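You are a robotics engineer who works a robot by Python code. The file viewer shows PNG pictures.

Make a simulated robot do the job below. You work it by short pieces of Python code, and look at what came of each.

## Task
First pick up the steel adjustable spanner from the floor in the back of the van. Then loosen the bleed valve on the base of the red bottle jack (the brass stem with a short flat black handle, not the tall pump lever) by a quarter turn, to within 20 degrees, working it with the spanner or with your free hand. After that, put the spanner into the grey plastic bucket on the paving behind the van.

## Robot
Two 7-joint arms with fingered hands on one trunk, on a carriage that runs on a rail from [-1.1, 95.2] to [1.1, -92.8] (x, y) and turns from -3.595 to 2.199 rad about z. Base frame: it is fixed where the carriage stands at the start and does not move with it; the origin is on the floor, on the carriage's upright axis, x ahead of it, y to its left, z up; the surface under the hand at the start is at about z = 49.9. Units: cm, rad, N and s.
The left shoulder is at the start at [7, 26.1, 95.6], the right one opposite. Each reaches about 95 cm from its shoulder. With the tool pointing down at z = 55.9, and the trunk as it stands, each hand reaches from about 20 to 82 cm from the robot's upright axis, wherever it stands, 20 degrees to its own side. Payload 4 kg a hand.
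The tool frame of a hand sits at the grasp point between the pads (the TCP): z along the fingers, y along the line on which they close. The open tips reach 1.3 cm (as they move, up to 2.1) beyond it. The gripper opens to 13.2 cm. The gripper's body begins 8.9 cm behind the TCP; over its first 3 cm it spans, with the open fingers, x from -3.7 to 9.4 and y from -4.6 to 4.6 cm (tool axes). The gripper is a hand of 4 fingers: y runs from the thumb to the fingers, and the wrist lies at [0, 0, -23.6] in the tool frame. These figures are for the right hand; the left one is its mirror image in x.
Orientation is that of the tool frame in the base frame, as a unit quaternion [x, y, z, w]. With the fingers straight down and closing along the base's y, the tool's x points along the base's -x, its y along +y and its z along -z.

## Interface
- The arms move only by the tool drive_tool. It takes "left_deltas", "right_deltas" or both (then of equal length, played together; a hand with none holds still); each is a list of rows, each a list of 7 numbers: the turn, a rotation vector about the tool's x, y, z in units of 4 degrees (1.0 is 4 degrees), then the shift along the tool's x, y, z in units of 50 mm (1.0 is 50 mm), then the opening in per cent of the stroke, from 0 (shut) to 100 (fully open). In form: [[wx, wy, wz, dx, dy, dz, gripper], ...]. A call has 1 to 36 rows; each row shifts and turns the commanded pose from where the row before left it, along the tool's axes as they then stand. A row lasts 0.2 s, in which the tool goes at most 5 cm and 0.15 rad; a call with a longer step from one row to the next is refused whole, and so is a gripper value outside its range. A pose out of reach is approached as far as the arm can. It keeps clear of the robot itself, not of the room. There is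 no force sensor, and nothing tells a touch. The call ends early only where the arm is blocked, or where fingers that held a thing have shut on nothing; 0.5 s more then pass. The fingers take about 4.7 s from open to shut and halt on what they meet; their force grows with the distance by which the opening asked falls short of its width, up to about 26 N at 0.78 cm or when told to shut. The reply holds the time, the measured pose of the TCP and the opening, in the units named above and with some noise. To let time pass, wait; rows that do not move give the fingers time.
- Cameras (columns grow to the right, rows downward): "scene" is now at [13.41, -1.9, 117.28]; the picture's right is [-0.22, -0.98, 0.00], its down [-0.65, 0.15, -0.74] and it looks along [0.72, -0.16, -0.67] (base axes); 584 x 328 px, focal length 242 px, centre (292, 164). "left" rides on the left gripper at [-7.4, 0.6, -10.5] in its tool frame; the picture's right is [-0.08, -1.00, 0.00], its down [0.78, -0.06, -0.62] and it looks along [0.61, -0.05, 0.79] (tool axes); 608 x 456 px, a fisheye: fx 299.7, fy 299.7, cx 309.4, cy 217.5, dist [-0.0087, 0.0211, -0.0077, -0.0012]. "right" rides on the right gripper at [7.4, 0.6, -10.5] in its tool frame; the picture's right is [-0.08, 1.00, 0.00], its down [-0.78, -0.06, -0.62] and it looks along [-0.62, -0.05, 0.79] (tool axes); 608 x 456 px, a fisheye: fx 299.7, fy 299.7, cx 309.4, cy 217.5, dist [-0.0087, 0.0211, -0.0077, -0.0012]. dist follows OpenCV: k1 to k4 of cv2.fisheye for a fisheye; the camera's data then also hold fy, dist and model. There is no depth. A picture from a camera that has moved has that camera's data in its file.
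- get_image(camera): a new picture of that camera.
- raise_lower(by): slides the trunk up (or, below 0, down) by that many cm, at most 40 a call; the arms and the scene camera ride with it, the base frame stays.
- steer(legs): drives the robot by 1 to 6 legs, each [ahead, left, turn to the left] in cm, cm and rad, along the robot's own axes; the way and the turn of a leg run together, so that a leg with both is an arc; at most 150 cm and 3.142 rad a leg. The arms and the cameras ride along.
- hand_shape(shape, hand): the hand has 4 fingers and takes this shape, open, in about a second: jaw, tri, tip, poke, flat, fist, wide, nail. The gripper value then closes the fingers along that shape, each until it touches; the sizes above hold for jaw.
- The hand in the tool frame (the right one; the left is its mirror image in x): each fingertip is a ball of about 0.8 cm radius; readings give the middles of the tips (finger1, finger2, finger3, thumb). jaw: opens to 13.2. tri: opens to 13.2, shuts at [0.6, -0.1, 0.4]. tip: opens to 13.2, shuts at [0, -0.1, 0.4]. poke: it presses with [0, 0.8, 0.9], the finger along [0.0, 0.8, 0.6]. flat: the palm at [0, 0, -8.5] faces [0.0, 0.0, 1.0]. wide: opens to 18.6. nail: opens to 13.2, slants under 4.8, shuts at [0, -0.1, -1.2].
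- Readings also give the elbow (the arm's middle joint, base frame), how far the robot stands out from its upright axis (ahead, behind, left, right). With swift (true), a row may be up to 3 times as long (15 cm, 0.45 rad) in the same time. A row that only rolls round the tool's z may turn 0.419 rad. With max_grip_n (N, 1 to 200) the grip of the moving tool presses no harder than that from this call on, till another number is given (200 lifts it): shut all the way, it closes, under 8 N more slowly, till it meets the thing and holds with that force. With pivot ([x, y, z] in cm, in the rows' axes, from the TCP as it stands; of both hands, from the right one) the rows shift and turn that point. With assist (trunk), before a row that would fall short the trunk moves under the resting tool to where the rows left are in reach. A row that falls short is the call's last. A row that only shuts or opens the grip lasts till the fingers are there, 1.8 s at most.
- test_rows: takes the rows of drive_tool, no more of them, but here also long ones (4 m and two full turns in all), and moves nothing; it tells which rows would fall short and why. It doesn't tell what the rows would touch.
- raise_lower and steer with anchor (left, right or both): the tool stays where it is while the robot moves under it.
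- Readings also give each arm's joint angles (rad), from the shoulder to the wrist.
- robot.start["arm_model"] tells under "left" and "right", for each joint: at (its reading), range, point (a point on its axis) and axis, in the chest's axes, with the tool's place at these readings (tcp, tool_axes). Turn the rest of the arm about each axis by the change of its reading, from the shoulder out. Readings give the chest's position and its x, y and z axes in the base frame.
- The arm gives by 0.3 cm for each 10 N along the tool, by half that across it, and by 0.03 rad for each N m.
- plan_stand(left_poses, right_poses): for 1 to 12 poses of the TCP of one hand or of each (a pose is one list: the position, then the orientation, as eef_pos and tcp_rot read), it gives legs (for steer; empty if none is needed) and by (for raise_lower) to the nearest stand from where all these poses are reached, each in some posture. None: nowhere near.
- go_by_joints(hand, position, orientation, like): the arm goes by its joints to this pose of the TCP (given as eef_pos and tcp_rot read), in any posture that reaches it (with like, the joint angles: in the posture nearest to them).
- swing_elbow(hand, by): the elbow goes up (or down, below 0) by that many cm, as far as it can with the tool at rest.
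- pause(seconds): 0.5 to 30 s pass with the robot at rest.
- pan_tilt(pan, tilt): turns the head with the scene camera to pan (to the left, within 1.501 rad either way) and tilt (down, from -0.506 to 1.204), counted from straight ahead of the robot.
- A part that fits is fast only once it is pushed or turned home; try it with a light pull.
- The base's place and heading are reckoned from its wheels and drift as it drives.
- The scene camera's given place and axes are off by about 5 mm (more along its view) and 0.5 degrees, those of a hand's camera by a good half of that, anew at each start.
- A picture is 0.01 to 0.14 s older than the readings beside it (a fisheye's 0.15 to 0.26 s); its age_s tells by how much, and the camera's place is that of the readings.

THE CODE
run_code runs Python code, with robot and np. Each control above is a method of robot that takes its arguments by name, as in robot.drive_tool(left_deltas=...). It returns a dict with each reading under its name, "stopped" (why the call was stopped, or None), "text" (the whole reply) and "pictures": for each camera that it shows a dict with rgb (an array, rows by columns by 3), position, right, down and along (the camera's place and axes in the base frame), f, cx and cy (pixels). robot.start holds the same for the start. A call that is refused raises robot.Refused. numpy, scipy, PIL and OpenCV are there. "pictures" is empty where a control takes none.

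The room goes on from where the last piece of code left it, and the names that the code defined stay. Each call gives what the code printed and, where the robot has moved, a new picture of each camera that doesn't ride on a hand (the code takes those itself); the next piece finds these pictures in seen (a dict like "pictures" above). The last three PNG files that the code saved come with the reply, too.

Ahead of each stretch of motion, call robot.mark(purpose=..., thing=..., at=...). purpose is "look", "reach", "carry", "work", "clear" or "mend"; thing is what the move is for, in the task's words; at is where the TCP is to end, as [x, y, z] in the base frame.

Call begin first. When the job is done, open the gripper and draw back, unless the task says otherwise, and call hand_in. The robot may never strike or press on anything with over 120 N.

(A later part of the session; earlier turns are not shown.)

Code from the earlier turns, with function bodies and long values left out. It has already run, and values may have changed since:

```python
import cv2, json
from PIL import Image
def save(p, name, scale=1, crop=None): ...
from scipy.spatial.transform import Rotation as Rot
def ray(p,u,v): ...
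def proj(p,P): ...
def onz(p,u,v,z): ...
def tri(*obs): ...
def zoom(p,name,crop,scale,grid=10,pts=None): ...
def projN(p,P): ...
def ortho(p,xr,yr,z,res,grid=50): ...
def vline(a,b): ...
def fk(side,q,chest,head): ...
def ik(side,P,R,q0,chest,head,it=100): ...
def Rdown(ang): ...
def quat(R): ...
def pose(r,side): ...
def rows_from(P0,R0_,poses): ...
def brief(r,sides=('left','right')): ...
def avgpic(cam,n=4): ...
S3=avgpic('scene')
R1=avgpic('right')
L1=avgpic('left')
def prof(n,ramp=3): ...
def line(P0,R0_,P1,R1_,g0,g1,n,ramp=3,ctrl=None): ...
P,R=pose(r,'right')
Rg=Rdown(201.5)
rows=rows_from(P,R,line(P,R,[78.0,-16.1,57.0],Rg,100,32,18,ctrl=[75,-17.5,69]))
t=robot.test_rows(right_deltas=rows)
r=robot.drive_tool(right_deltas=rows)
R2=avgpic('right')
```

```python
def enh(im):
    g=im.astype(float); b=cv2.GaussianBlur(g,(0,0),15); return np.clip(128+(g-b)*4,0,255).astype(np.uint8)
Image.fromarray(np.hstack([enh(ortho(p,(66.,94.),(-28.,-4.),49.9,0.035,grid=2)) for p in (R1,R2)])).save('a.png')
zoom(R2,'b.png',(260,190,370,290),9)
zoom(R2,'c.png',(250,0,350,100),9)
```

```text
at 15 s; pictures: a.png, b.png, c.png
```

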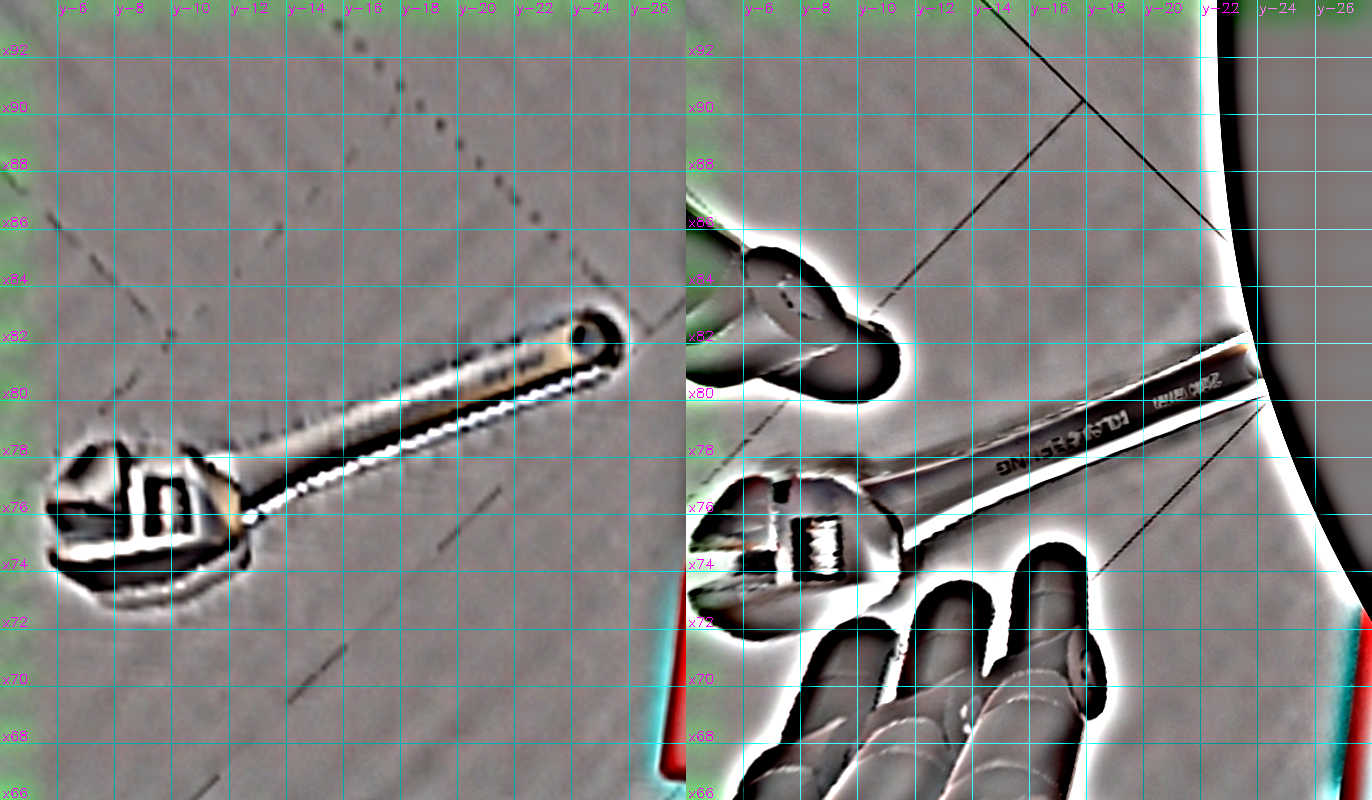

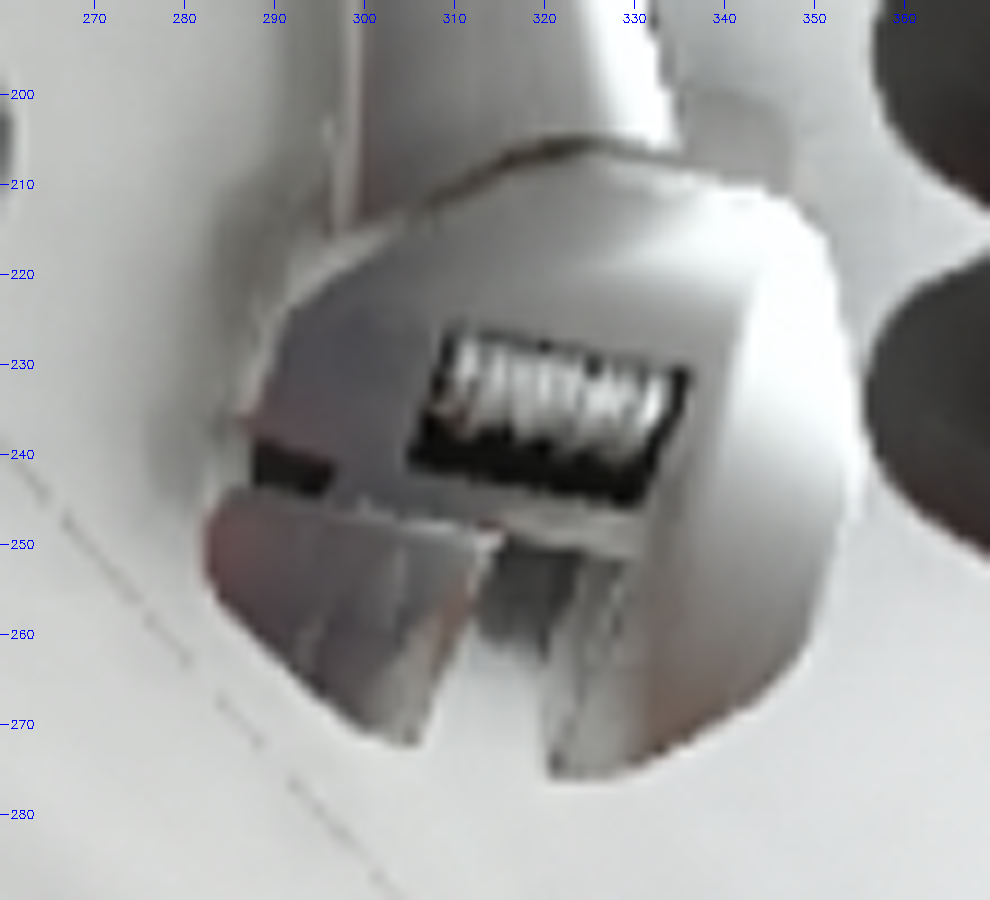

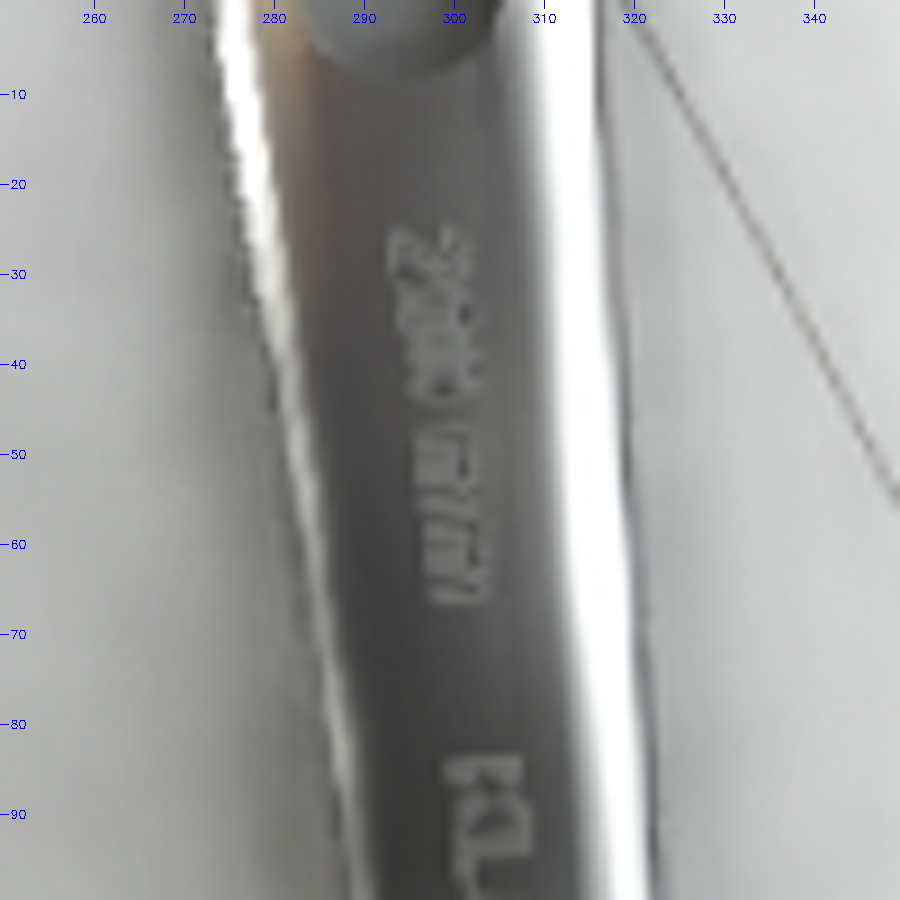

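```python
print('200mm start',*tri((R1,319.5,189),(R2,297,25)))
print('200mm end',*tri((R1,332.5,184.3),(R2,300.3,66.5)))
print('worm window',*tri((R1,402,156),(R2,320.5,235.7)))
print('worm corner',*tri((R1,397.5,161.5),(R2,309.5,225.3)))
print('worm corner2',*tri((R1,407,150),(R2,331,246)))
print('hole edge',*tri((R1,314,192.5),(R2,295.5,8.3)))
print('valve tip',*tri((R2,286,371.5),(S3,266.3,173.6),(L1,457,39)))
print('base FR',*tri((R2,333,319.5),(S3,280,190.5),(L1,466,69.5),(R1,471,122)))
zoom(R2,'a.png',(215,300,320,400),9)
zoom(L1,'b.png',(375,0,505,80),9)
zoom(R1,'c.png',(465,110,590,195),9)
```

```text
200mm start [ 80.72 -22.85  50.98] [0.15, 0.15]
200mm end [ 79.89 -20.77  51.26] [0.18, 0.18]
worm window [ 75.37 -10.35  51.8 ] [0.13, 0.13]
worm corner [ 76.34 -10.94  51.67] [0.14, 0.14]
worm corner2 [74.36 -9.68 51.87] [0.12, 0.12]
hole edge [ 81.05 -23.72  51.35] [0.17, 0.17]
valve tip [73.93  5.68 55.37] [0.13, 0.18, 0.16]
base FR [70.24  1.12 50.84] [0.02, 0.45, 0.18, 0.33]
at 15 s; pictures: a.png, b.png, c.png
```

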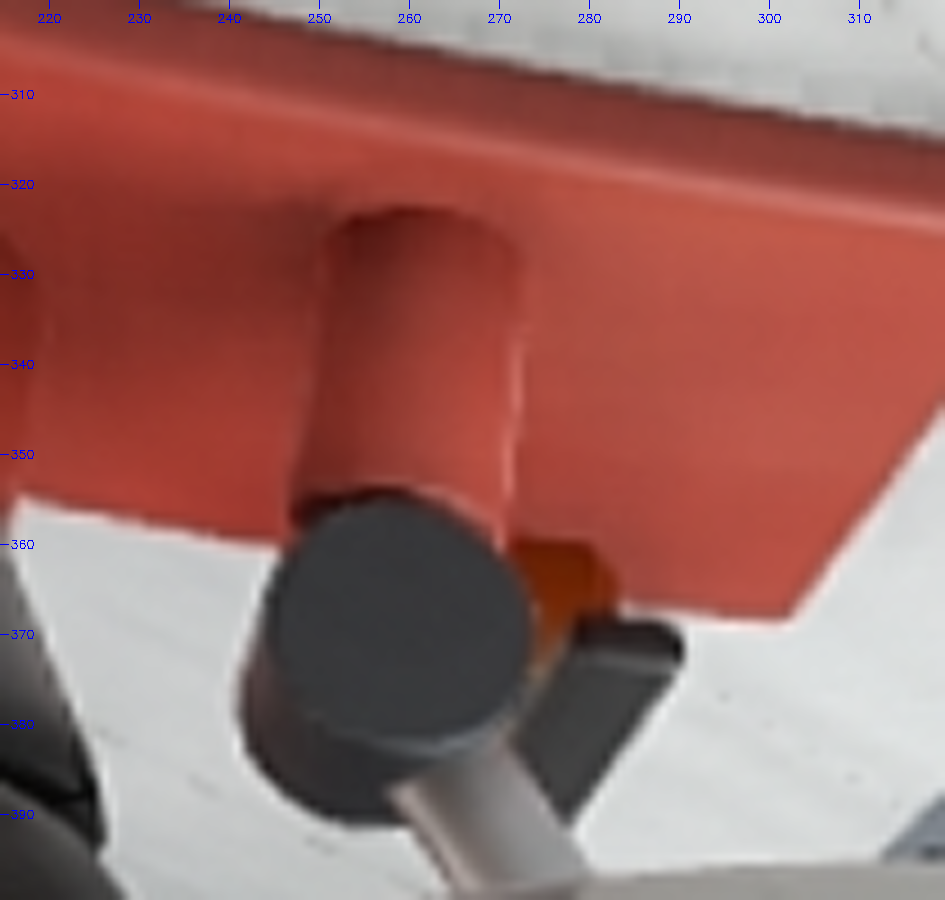

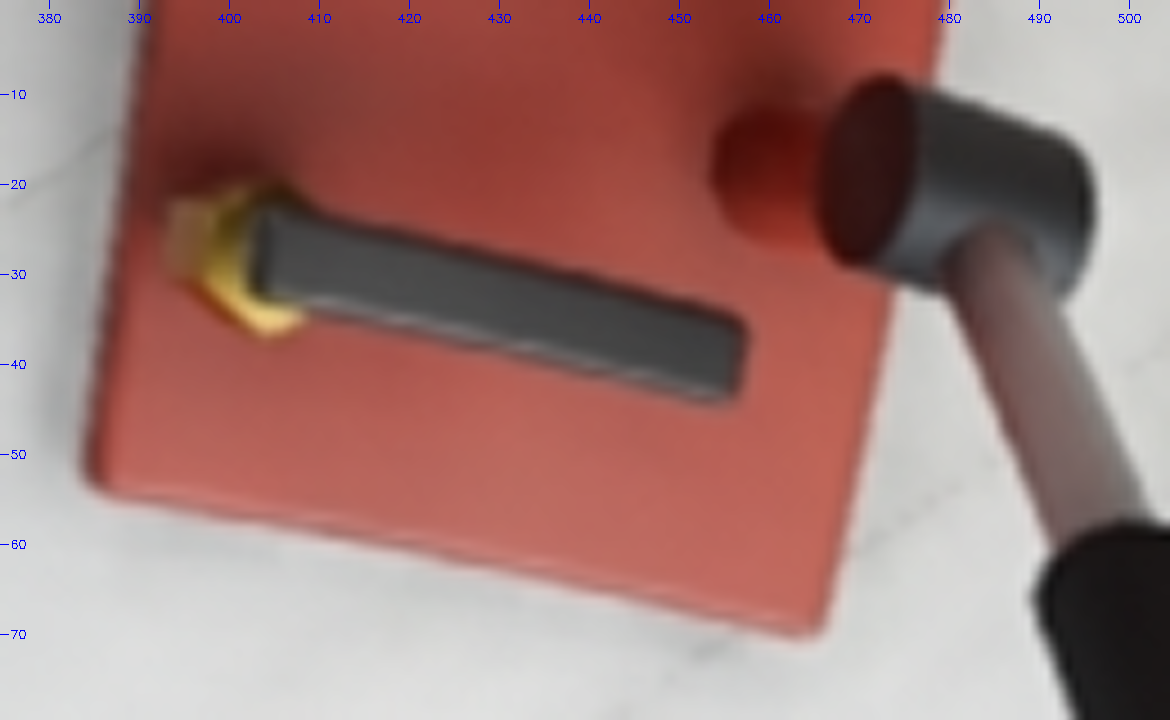

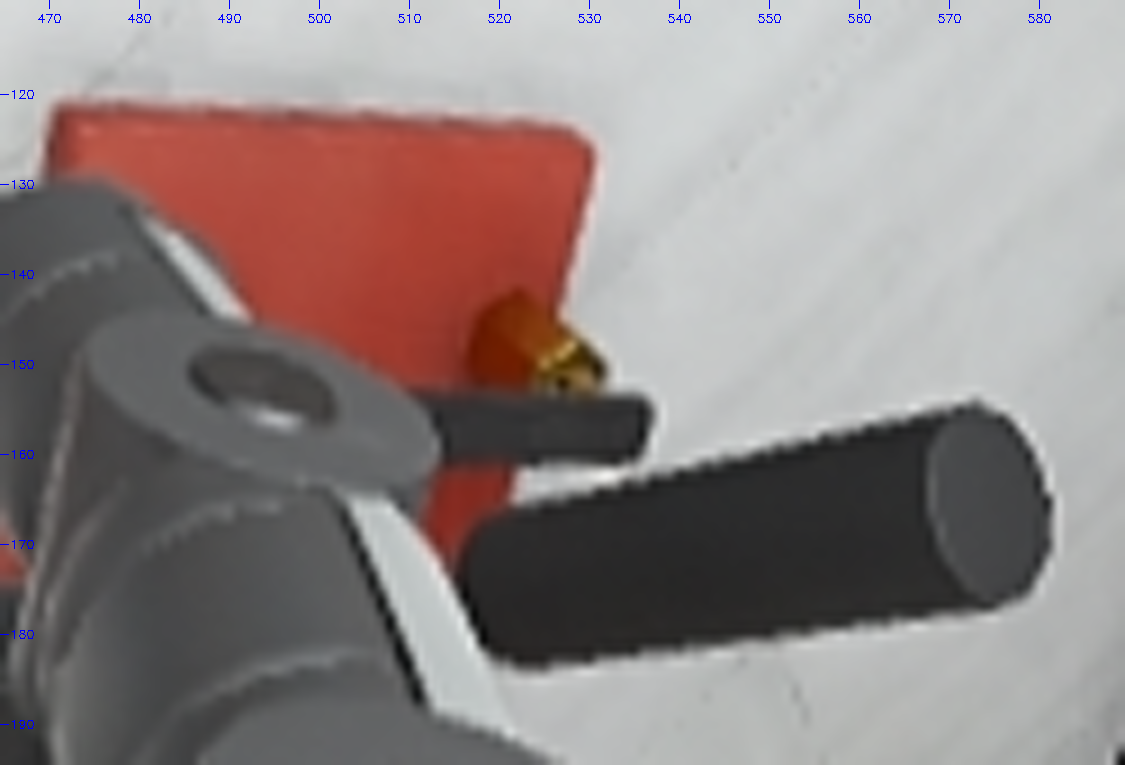

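```python
P,R=pose(r,'right')
robot.mark(purpose='reach',thing='steel adjustable spanner',at=[77.85,-16.15,51.25])
rows=rows_from(P,R,line(P,R,[77.85,-16.15,51.25],Rg,32,32,6,ramp=2))
rows+= [[0,0,0,0,0,0,0]]
r=robot.drive_tool(right_deltas=rows); brief(r,['right'])
R3=avgpic('right',2); save(R3,'a.png',2)
```

```text
t 18.3 stopped None base [0.09, -0.04, 0.249] chest [-0.08, -0.06, 85.56]
right [78.06, -16.23, 51.7] [0.827, -0.562, 0.001, -0.001] w 1.65 q [1.4, 0.548, -1.525, 0.698, -1.63, 1.429, 0.019] elbow [49.26, -31.53, 80.12] tips [[2.27, 1.11, 0.29], [-0.03, 1.15, 0.39], [-2.26, 1.45, 0.34], [0.03, -0.94, -0.11]]
at 18 s; pictures: scene, a.png
```

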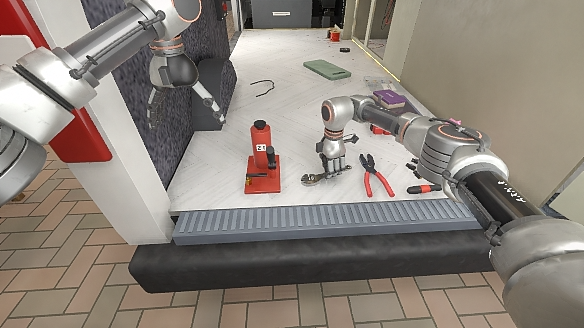

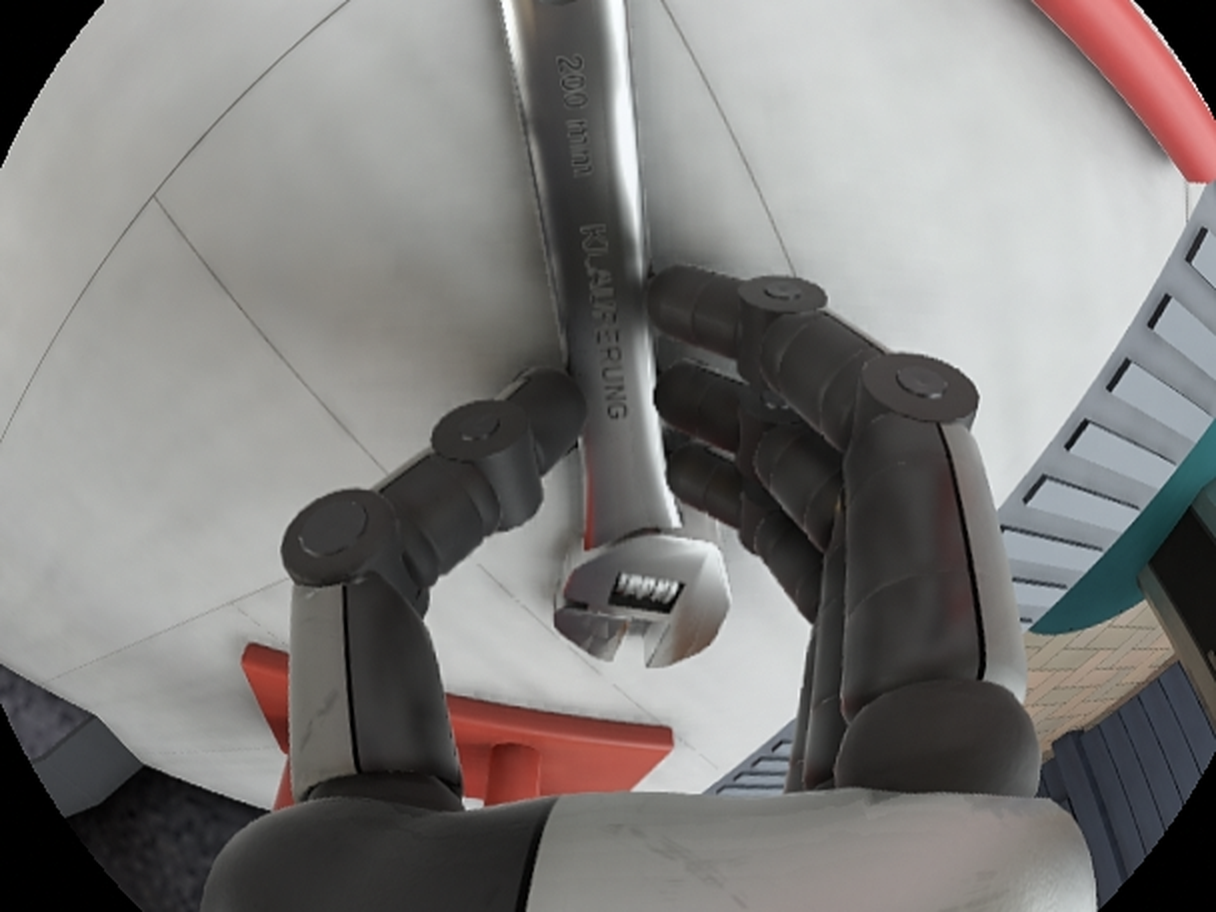

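```python
P,R=pose(r,'right')
tips=[P+R@np.array(t) for t in r['right_fingertips']]
print(tips)
zoom(R3,'a.png',(215,110,400,290),6,pts=tips)
print('200mm start',*tri((R3,285.5,28),(R2,297,25)))
print('G end',*tri((R3,308.5,209.5),(R2,311,157.5)))
print('K start',*tri((R3,297,112.5),(R2,303.5,84)))
print('floor junction',*tri((R3,77.5,98.5),(R2,131,73.5)))
print('worm',*tri((R3,323.5,295),(R2,320.5,235.7)))
S4=avgpic('scene'); zoom(S4,'b.png',(290,120,380,200),10,pts=tips)
```

```text
[array([ 77.86, -18.75,  51.41]), array([ 76.98, -16.63,  51.31]), array([ 75.88, -14.66,  51.35]), array([ 78.94, -15.91,  51.81])]
200mm start [ 80.56 -22.84  56.3 ] [0.03, 0.03]
G end [ 77.93 -15.87  52.04] [0.06, 0.06]
K start [ 79.59 -19.97  52.53] [0.06, 0.06]
floor junction [ 89.65 -18.21  51.16] [0.02, 0.02]
worm [ 75.45 -10.39  52.02] [0.03, 0.03]
at 18 s; pictures: a.png, b.png
```

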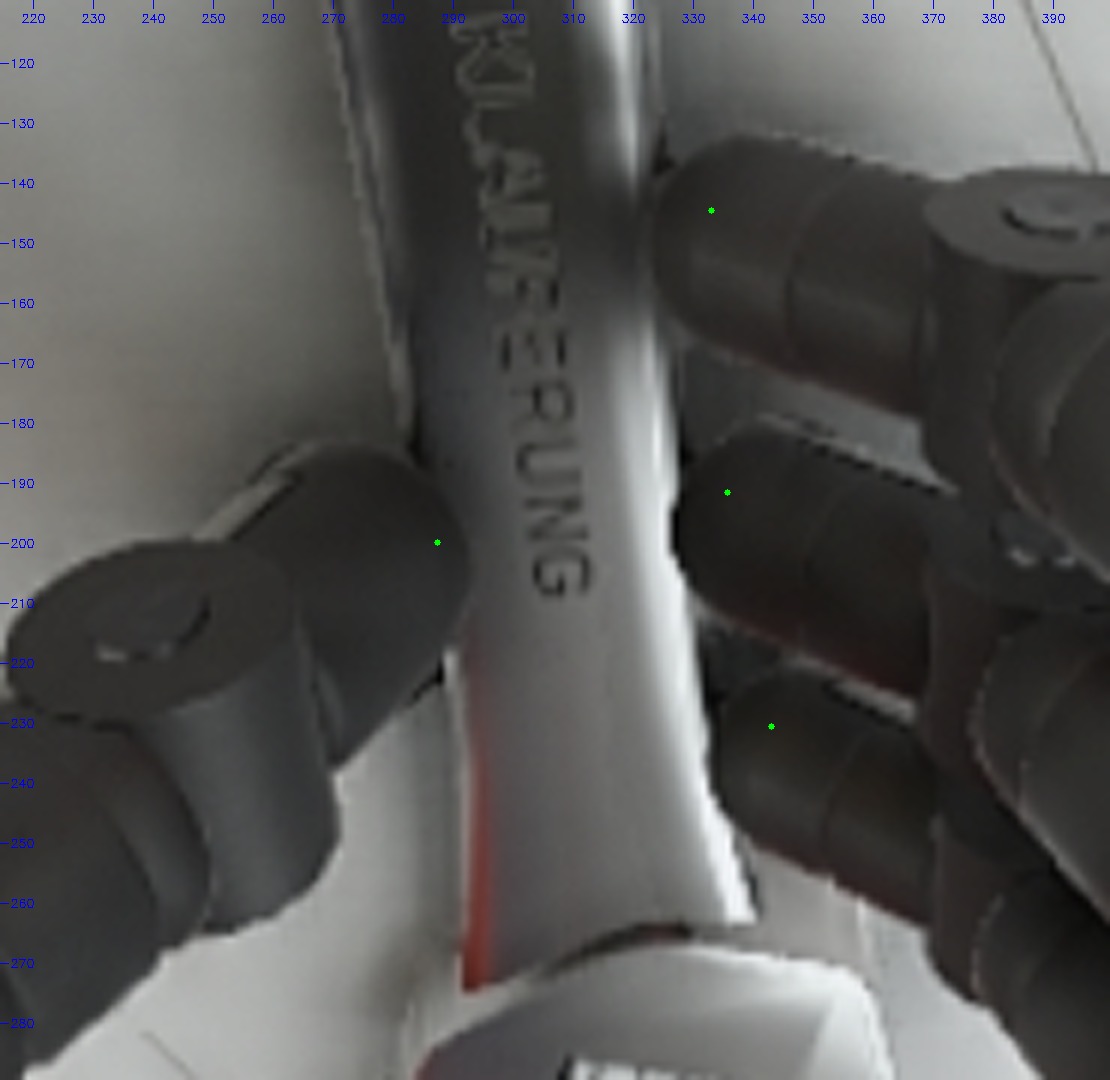

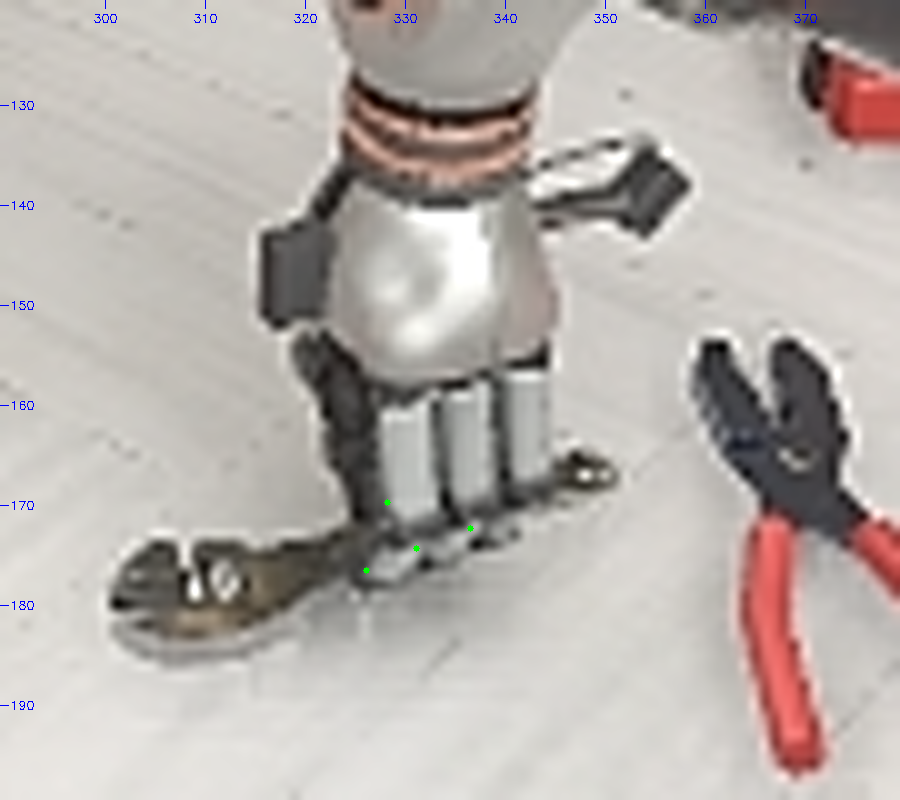

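```python
robot.mark(purpose='carry',thing='steel adjustable spanner',at=[77.9,-16.2,53.8])
rows=[[0,0,0,0,0,-d/5,0] for d in (0.3,0.6,0.8,0.6)]
r=robot.drive_tool(right_deltas=rows); brief(r,['right'])
R4=avgpic('right',2); save(R4,'a.png',2)
S4=avgpic('scene'); zoom(S4,'b.png',(290,120,380,200),10)
```

```text
t 19.6 stopped None base [0.09, -0.04, 0.249] chest [0.13, 0.02, 85.5]
right [77.91, -16.23, 53.63] [0.826, -0.563, 0.001, 0.001] w 1.4 q [1.431, 0.565, -1.525, 0.735, -1.63, 1.463, 0.04] elbow [49.55, -32.04, 80.94] tips [[2.39, 1.12, 0.38], [-0.03, 1.14, 0.42], [-2.36, 1.38, 0.44], [0.02, -1.03, 0.12]]
at 20 s; pictures: scene, a.png, b.png
```

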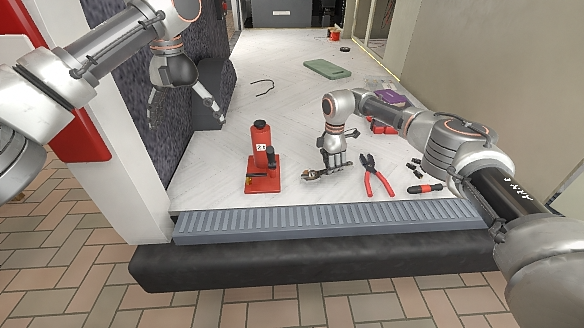

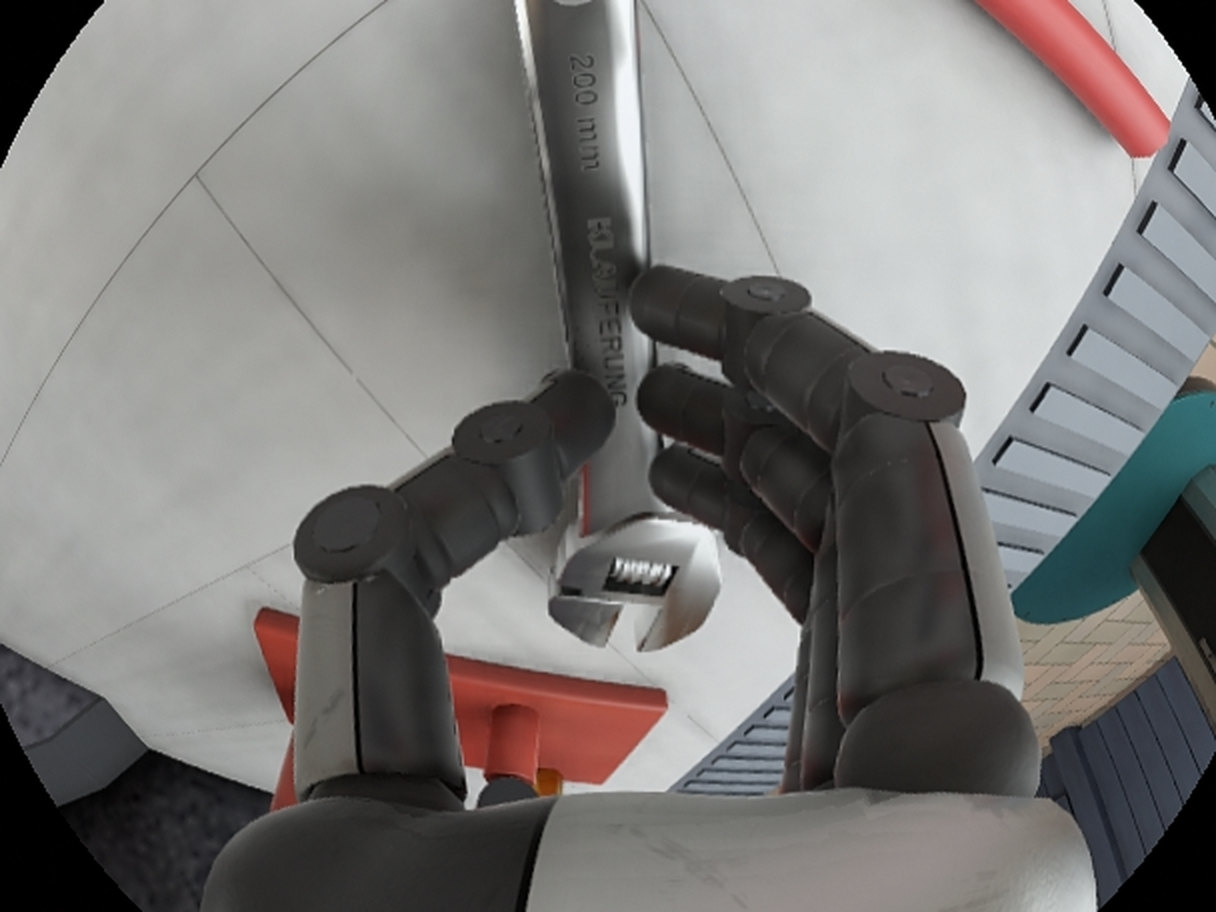

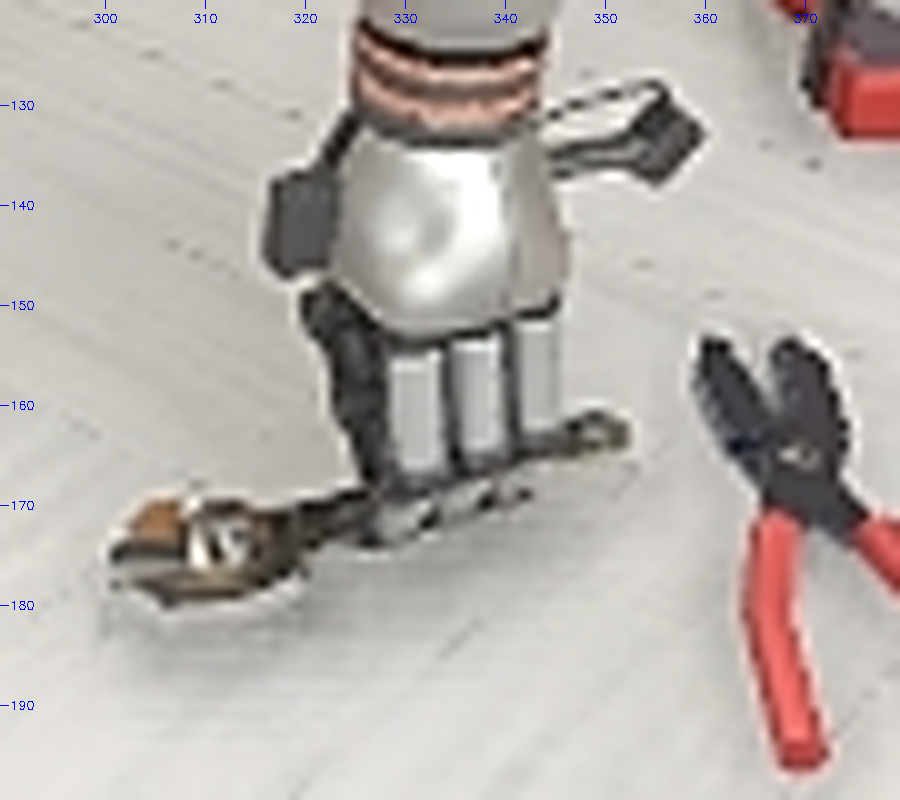

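```python
r=robot.pause(seconds=1.0); brief(r,['right'])
R5=avgpic('right',2); 
P,R=pose(r,'right'); tips=[P+R@np.array(t) for t in r['right_fingertips']]
zoom(R5,'a.png',(215,100,400,340),5,pts=tips)
S5=avgpic('scene'); zoom(S5,'b.png',(290,120,380,200),10)
```

```text
t 20.6 stopped None base [0.09, -0.04, 0.249] chest [0.14, 0.01, 85.5]
right [77.92, -16.24, 53.62] [0.826, -0.563, 0.001, 0.001] w 1.4 q [1.431, 0.565, -1.525, 0.735, -1.63, 1.463, 0.04] elbow [49.55, -32.04, 80.94] tips [[2.28, 1.09, 0.6], [-0.03, 1.14, 0.42], [-2.36, 1.38, 0.44], [0.02, -1.03, 0.12]]
at 21 s; pictures: scene, a.png, b.png
```

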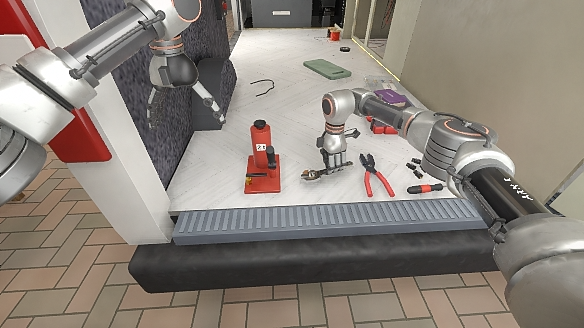

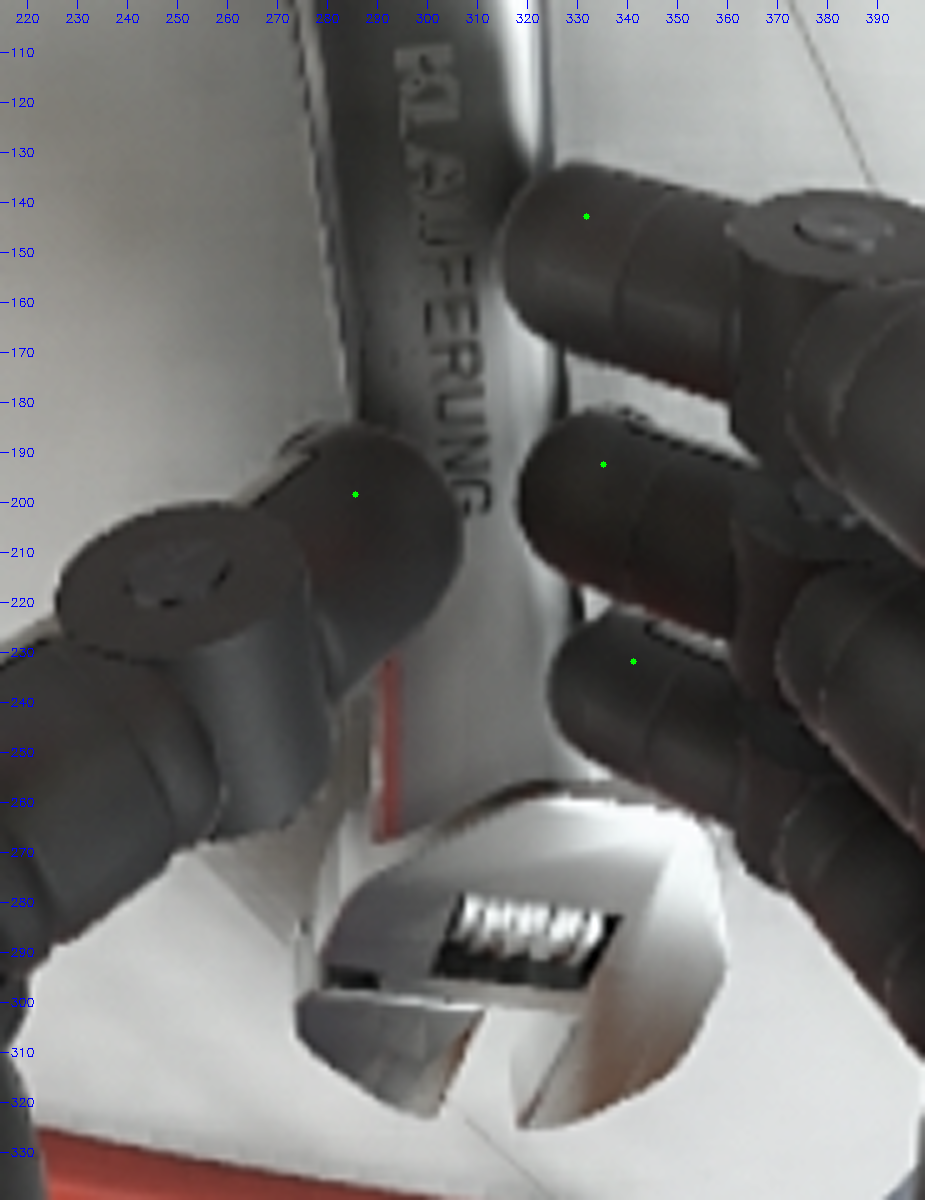

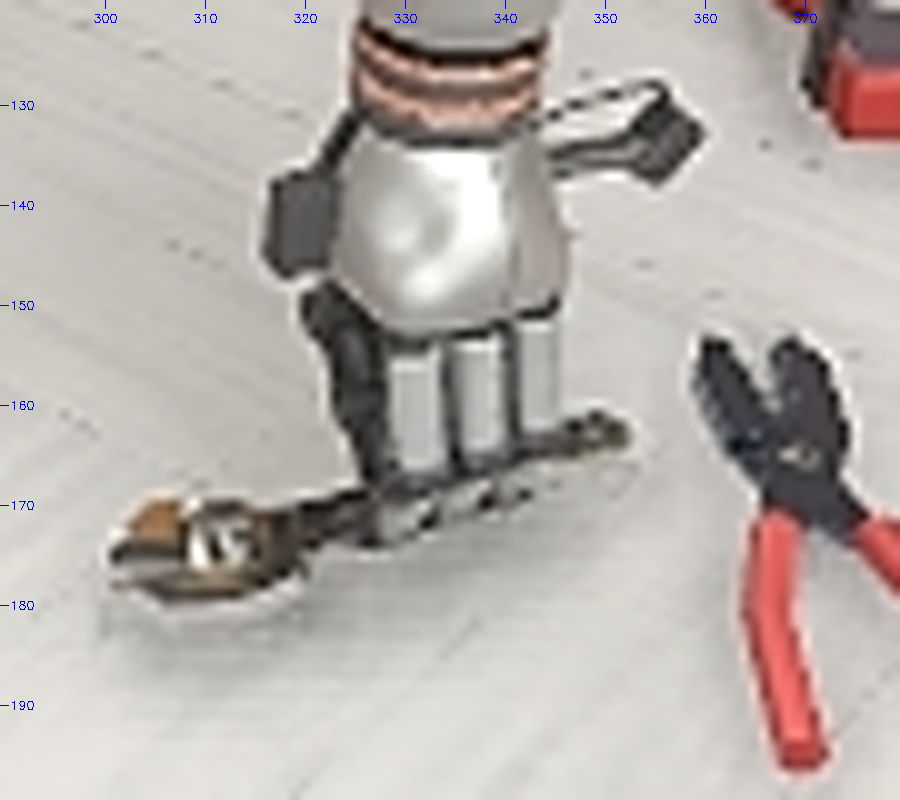

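```python
def toolcam(p,P,R):
    q=dict(p); q['position']=R.T@(np.array(p['position'])-P)
    for k in ('right','down','along'): q[k]=R.T@np.array(p[k])
    return q
TC=toolcam(R5,P,R); print(TC['position'])
def tc(p): q=dict(TC); q['rgb']=p['rgb']; return q
# tool-frame orthos
Image.fromarray(np.hstack([ortho(tc(p),(-12.,10.),(-5.,5.),z,0.022,grid=1) for p,z in ((R2,5.6),(R3,0.1),(R5,0.7))])).save('a.png')
for nm,(u,v),(u3,v3),(u5,v5) in (('G',(311,157.5),(308.5,209.5),(309,202.5)),('K',(303.5,84),(297,112.5),(299,108.5)),('neckL',(297.5,215.5),(294,274.5),(292,267.5)),('worm',(320.5,235.7),(323.5,295),(320,288))):
    for z2 in ((5.6,5.9) if nm!='worm' else (5.0,5.3)):
        X=onz(TC,u,v,z2); out=[]
        for uu,vv in ((u3,v3),(u5,v5)):
            o,d=ray(TC,uu,vv); out.append(o+d*(X[0]-o[0])/d[0])
        print(nm,X,*out)
print('floor junction R2-R5',*tri((R5,98,88),(R2,131,73.5)))
for p,uv in ((R2,(131,73.5)),(R3,(77.5,98.5)),(R5,(98,88))): print(p['position'],onz(p,*uv,49.9))
```

```text
[  7.27   0.55 -10.58]
G [-0.84  0.04  5.6 ] [-0.84 -0.1   0.37] [-0.84 -0.08  0.92]
G [-0.99  0.03  5.9 ] [-0.99 -0.11  0.57] [-0.99 -0.09  1.13]
K [ 3.69 -0.03  5.6 ] [ 3.69 -0.19  0.55] [ 3.69 -0.13  1.06]
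K [ 3.63 -0.04  5.9 ] [ 3.63 -0.2   0.76] [ 3.63 -0.14  1.28]
neckL [-5.16 -1.2   5.6 ] [-5.16 -1.24  0.3 ] [-5.16 -1.37  0.83]
neckL [-5.39 -1.23  5.9 ] [-5.39 -1.27  0.5 ] [-5.39 -1.41  1.04]
worm [-6.59  0.28  5.  ] [-6.59  0.31 -0.14] [-6.59  0.12  0.39]
worm [-6.85  0.27  5.3 ] [-6.85  0.31  0.06] [-6.85  0.11  0.6 ]
floor junction R2-R5 [ 89.73 -18.18  51.02] [0.01, 0.01]
[ 80.25 -23.21  67.45] [ 90.39 -17.85  49.9 ]
[ 80.15 -23.11  62.3 ] [ 90.72 -17.64  49.9 ]
[ 80.06 -23.18  64.22] [ 90.55 -17.74  49.9 ]
at 21 s; pictures: a.png
```

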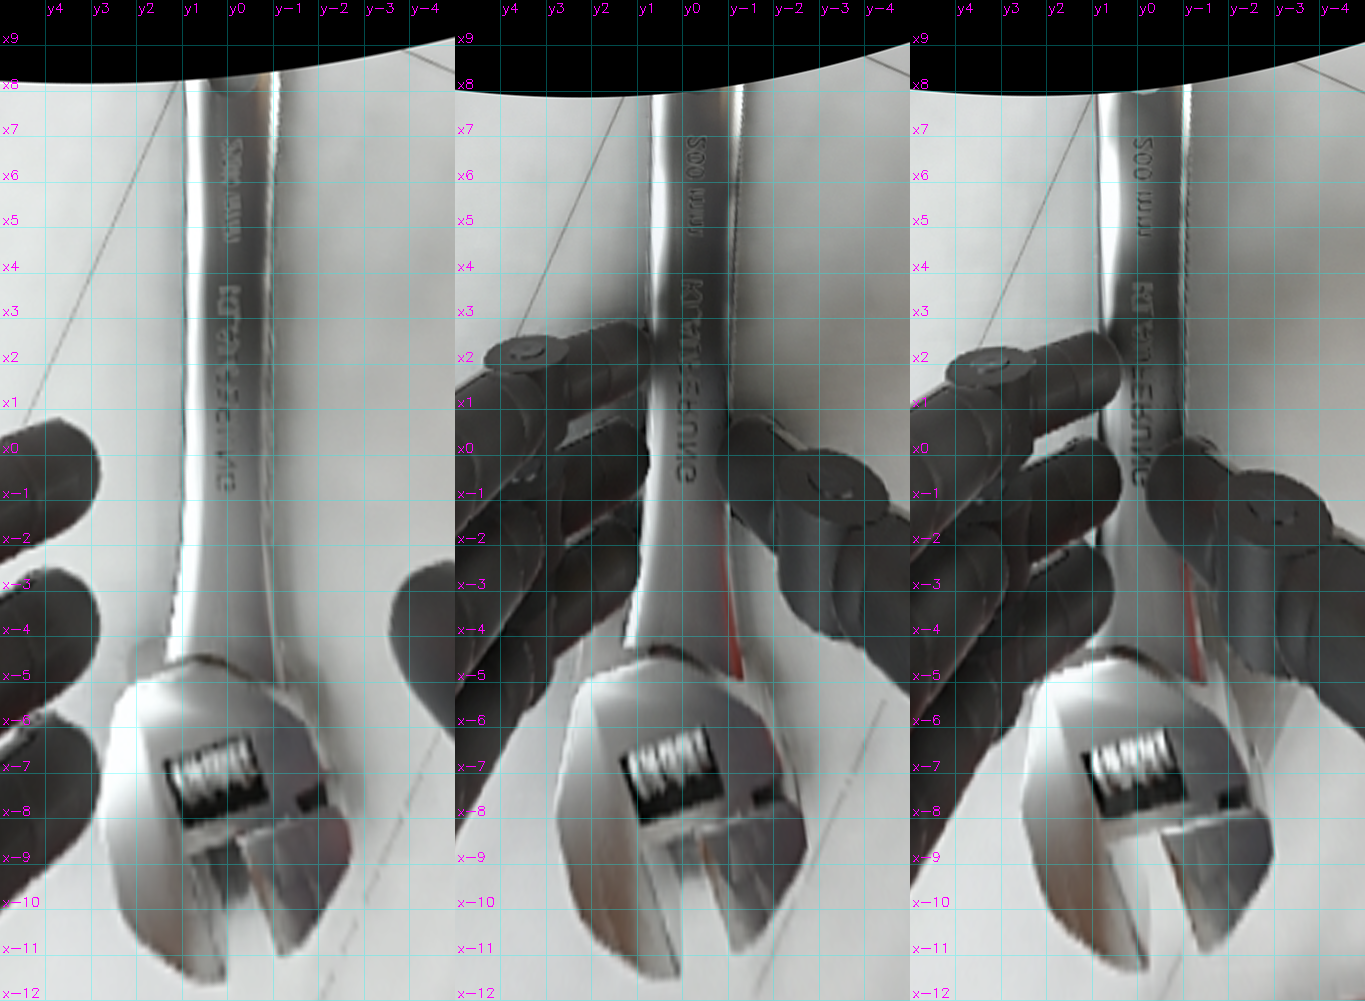

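```python
L2=avgpic('left',6); zoom(L2,'a.png',(490,0,608,110),9)
def shift(a,b,box):
    x0,y0,x1,y1=box
    A=cv2.cvtColor(a['rgb'][y0:y1,x0:x1],cv2.COLOR_RGB2GRAY).astype(np.float32);B=cv2.cvtColor(b['rgb'][y0:y1,x0:x1],cv2.COLOR_RGB2GRAY).astype(np.float32)
    A=A-cv2.GaussianBlur(A,(0,0),3);B=B-cv2.GaussianBlur(B,(0,0),3)
    (dx,dy),c=cv2.phaseCorrelate(A,B,cv2.createHanningWindow(A.shape[::-1],cv2.CV_32F)); return round(dx,2),round(dy,2),round(c,2)
BX={'text':(280,20,306,90),'worm':(295,270,345,305),'thumb':(225,180,310,260),'f2':(315,178,370,225)}
print({k:shift(R4,R5,b) for k,b in BX.items()})
R5=avgpic('right',8)
q=dict(R5); q['rgb']=(255*(R5['rgb']/255.)**0.55).astype(np.uint8)
zoom(q,'b.png',(255,120,370,260),8)
```

```text
{'text': (1.06, 0.1, 0.93), 'worm': (0.02, -0.04, 0.98), 'thumb': (-0.01, 0.05, 0.97), 'f2': (0.11, -0.26, 1.06)}
at 21 s; pictures: a.png, b.png
```

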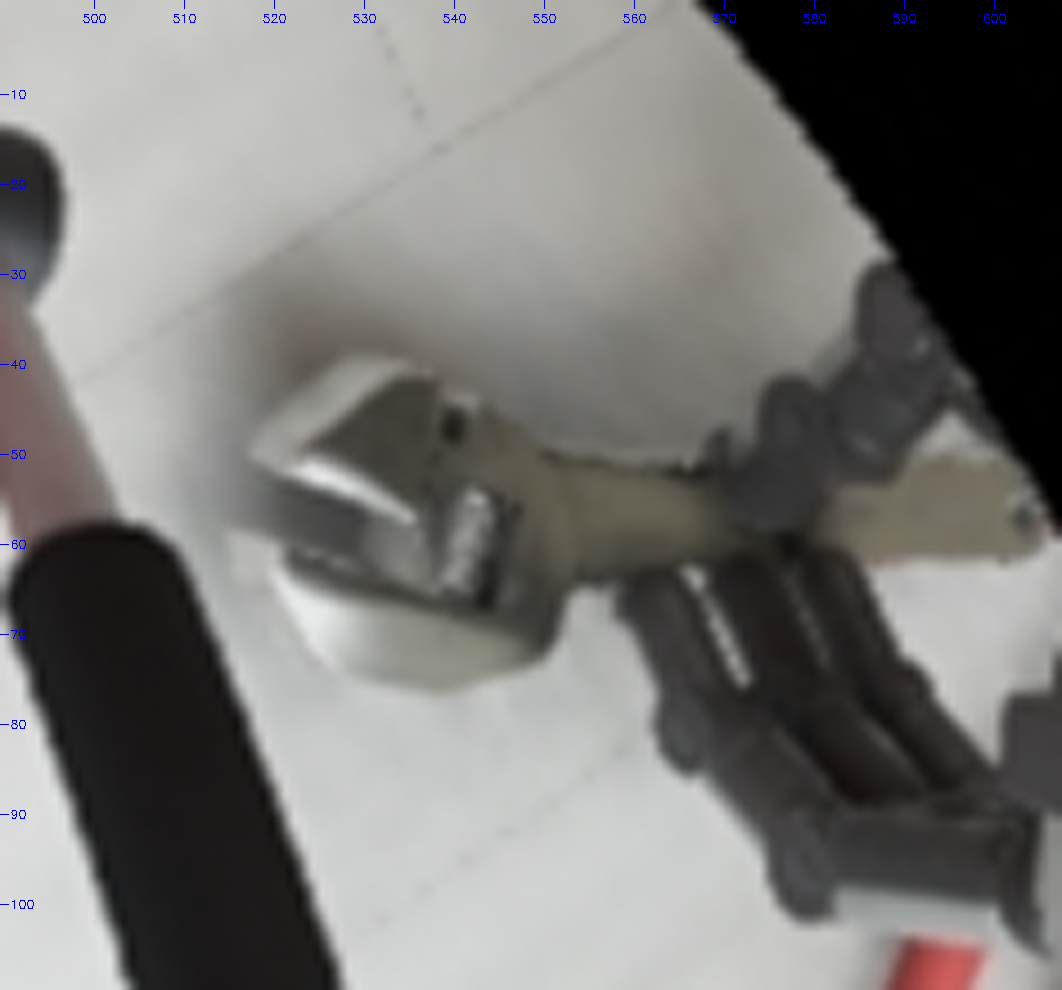

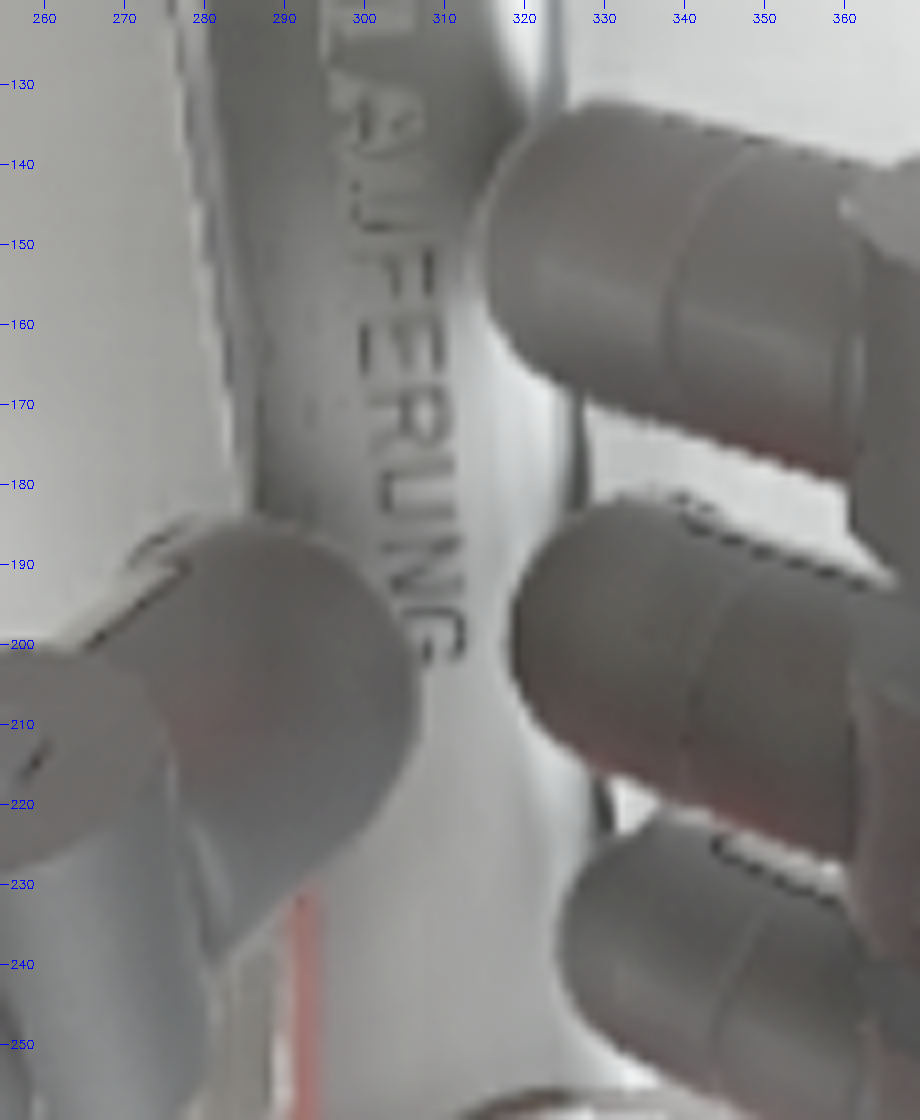

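```python
P,R=pose(r,'right')
robot.mark(purpose='carry',thing='steel adjustable spanner',at=[75.5,-16.0,61.0])
rows=rows_from(P,R,line(P,R,[75.5,-16.0,61.0],R,0,0,9,ramp=2))
r=robot.drive_tool(right_deltas=rows); brief(r,['right'])
robot.mark(purpose='reach',thing='bleed valve',at=[71.5,7.7,55.5])
r=robot.hand_shape(shape='poke',hand='left'); brief(r)
R6=avgpic('right',3); print({k:shift(R5,R6,b) for k,b in BX.items()})
L3=avgpic('left',3); save(L3,'a.png',2); save(R6,'c.png',2)
S6=avgpic('scene'); zoom(S6,'b.png',(120,20,380,200),5,grid=20)
```

```text
t 22.7 stopped None base [0.09, -0.04, 0.249] chest [0.13, 0.02, 85.5]
right [75.43, -16.0, 61.02] [0.826, -0.563, 0.001, 0.001] w 1.39 q [1.532, 0.649, -1.511, 0.932, -1.62, 1.581, 0.15] elbow [48.32, -35.58, 84.92] tips [[2.28, 1.09, 0.6], [-0.03, 1.14, 0.42], [-2.36, 1.38, 0.44], [0.02, -1.03, 0.12]]
t 24.3 stopped None base [0.09, -0.04, 0.249] chest [0.14, 0.01, 85.5]
left [66.22, 22.06, 79.73] [0.0, 1.0, 0.001, 0.0] w 0.01 q [1.71, 0.049, -1.232, 0.993, 1.497, -1.941, 2.278] elbow [36.49, 34.92, 91.6] tips [[-2.31, 0.73, -3.19], [-0.04, 1.32, -3.06], [2.22, 0.76, -3.18], [-0.02, 0.42, 0.24]]
right [75.45, -16.0, 60.98] [0.826, -0.563, 0.001, 0.001] w 1.39 q [1.531, 0.649, -1.513, 0.93, -1.62, 1.581, 0.148] elbow [48.32, -35.58, 84.92] tips [[2.28, 1.09, 0.6], [-0.03, 1.14, 0.42], [-2.36, 1.38, 0.44], [0.02, -1.03, 0.12]]
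{'text': (0.68, -0.05, 0.98), 'worm': (0.03, -0.0, 1.0), 'thumb': (0.04, 0.32, 0.65), 'f2': (0.18, 0.04, 1.03)}
at 24 s; pictures: scene, a.png, c.png, b.png
```

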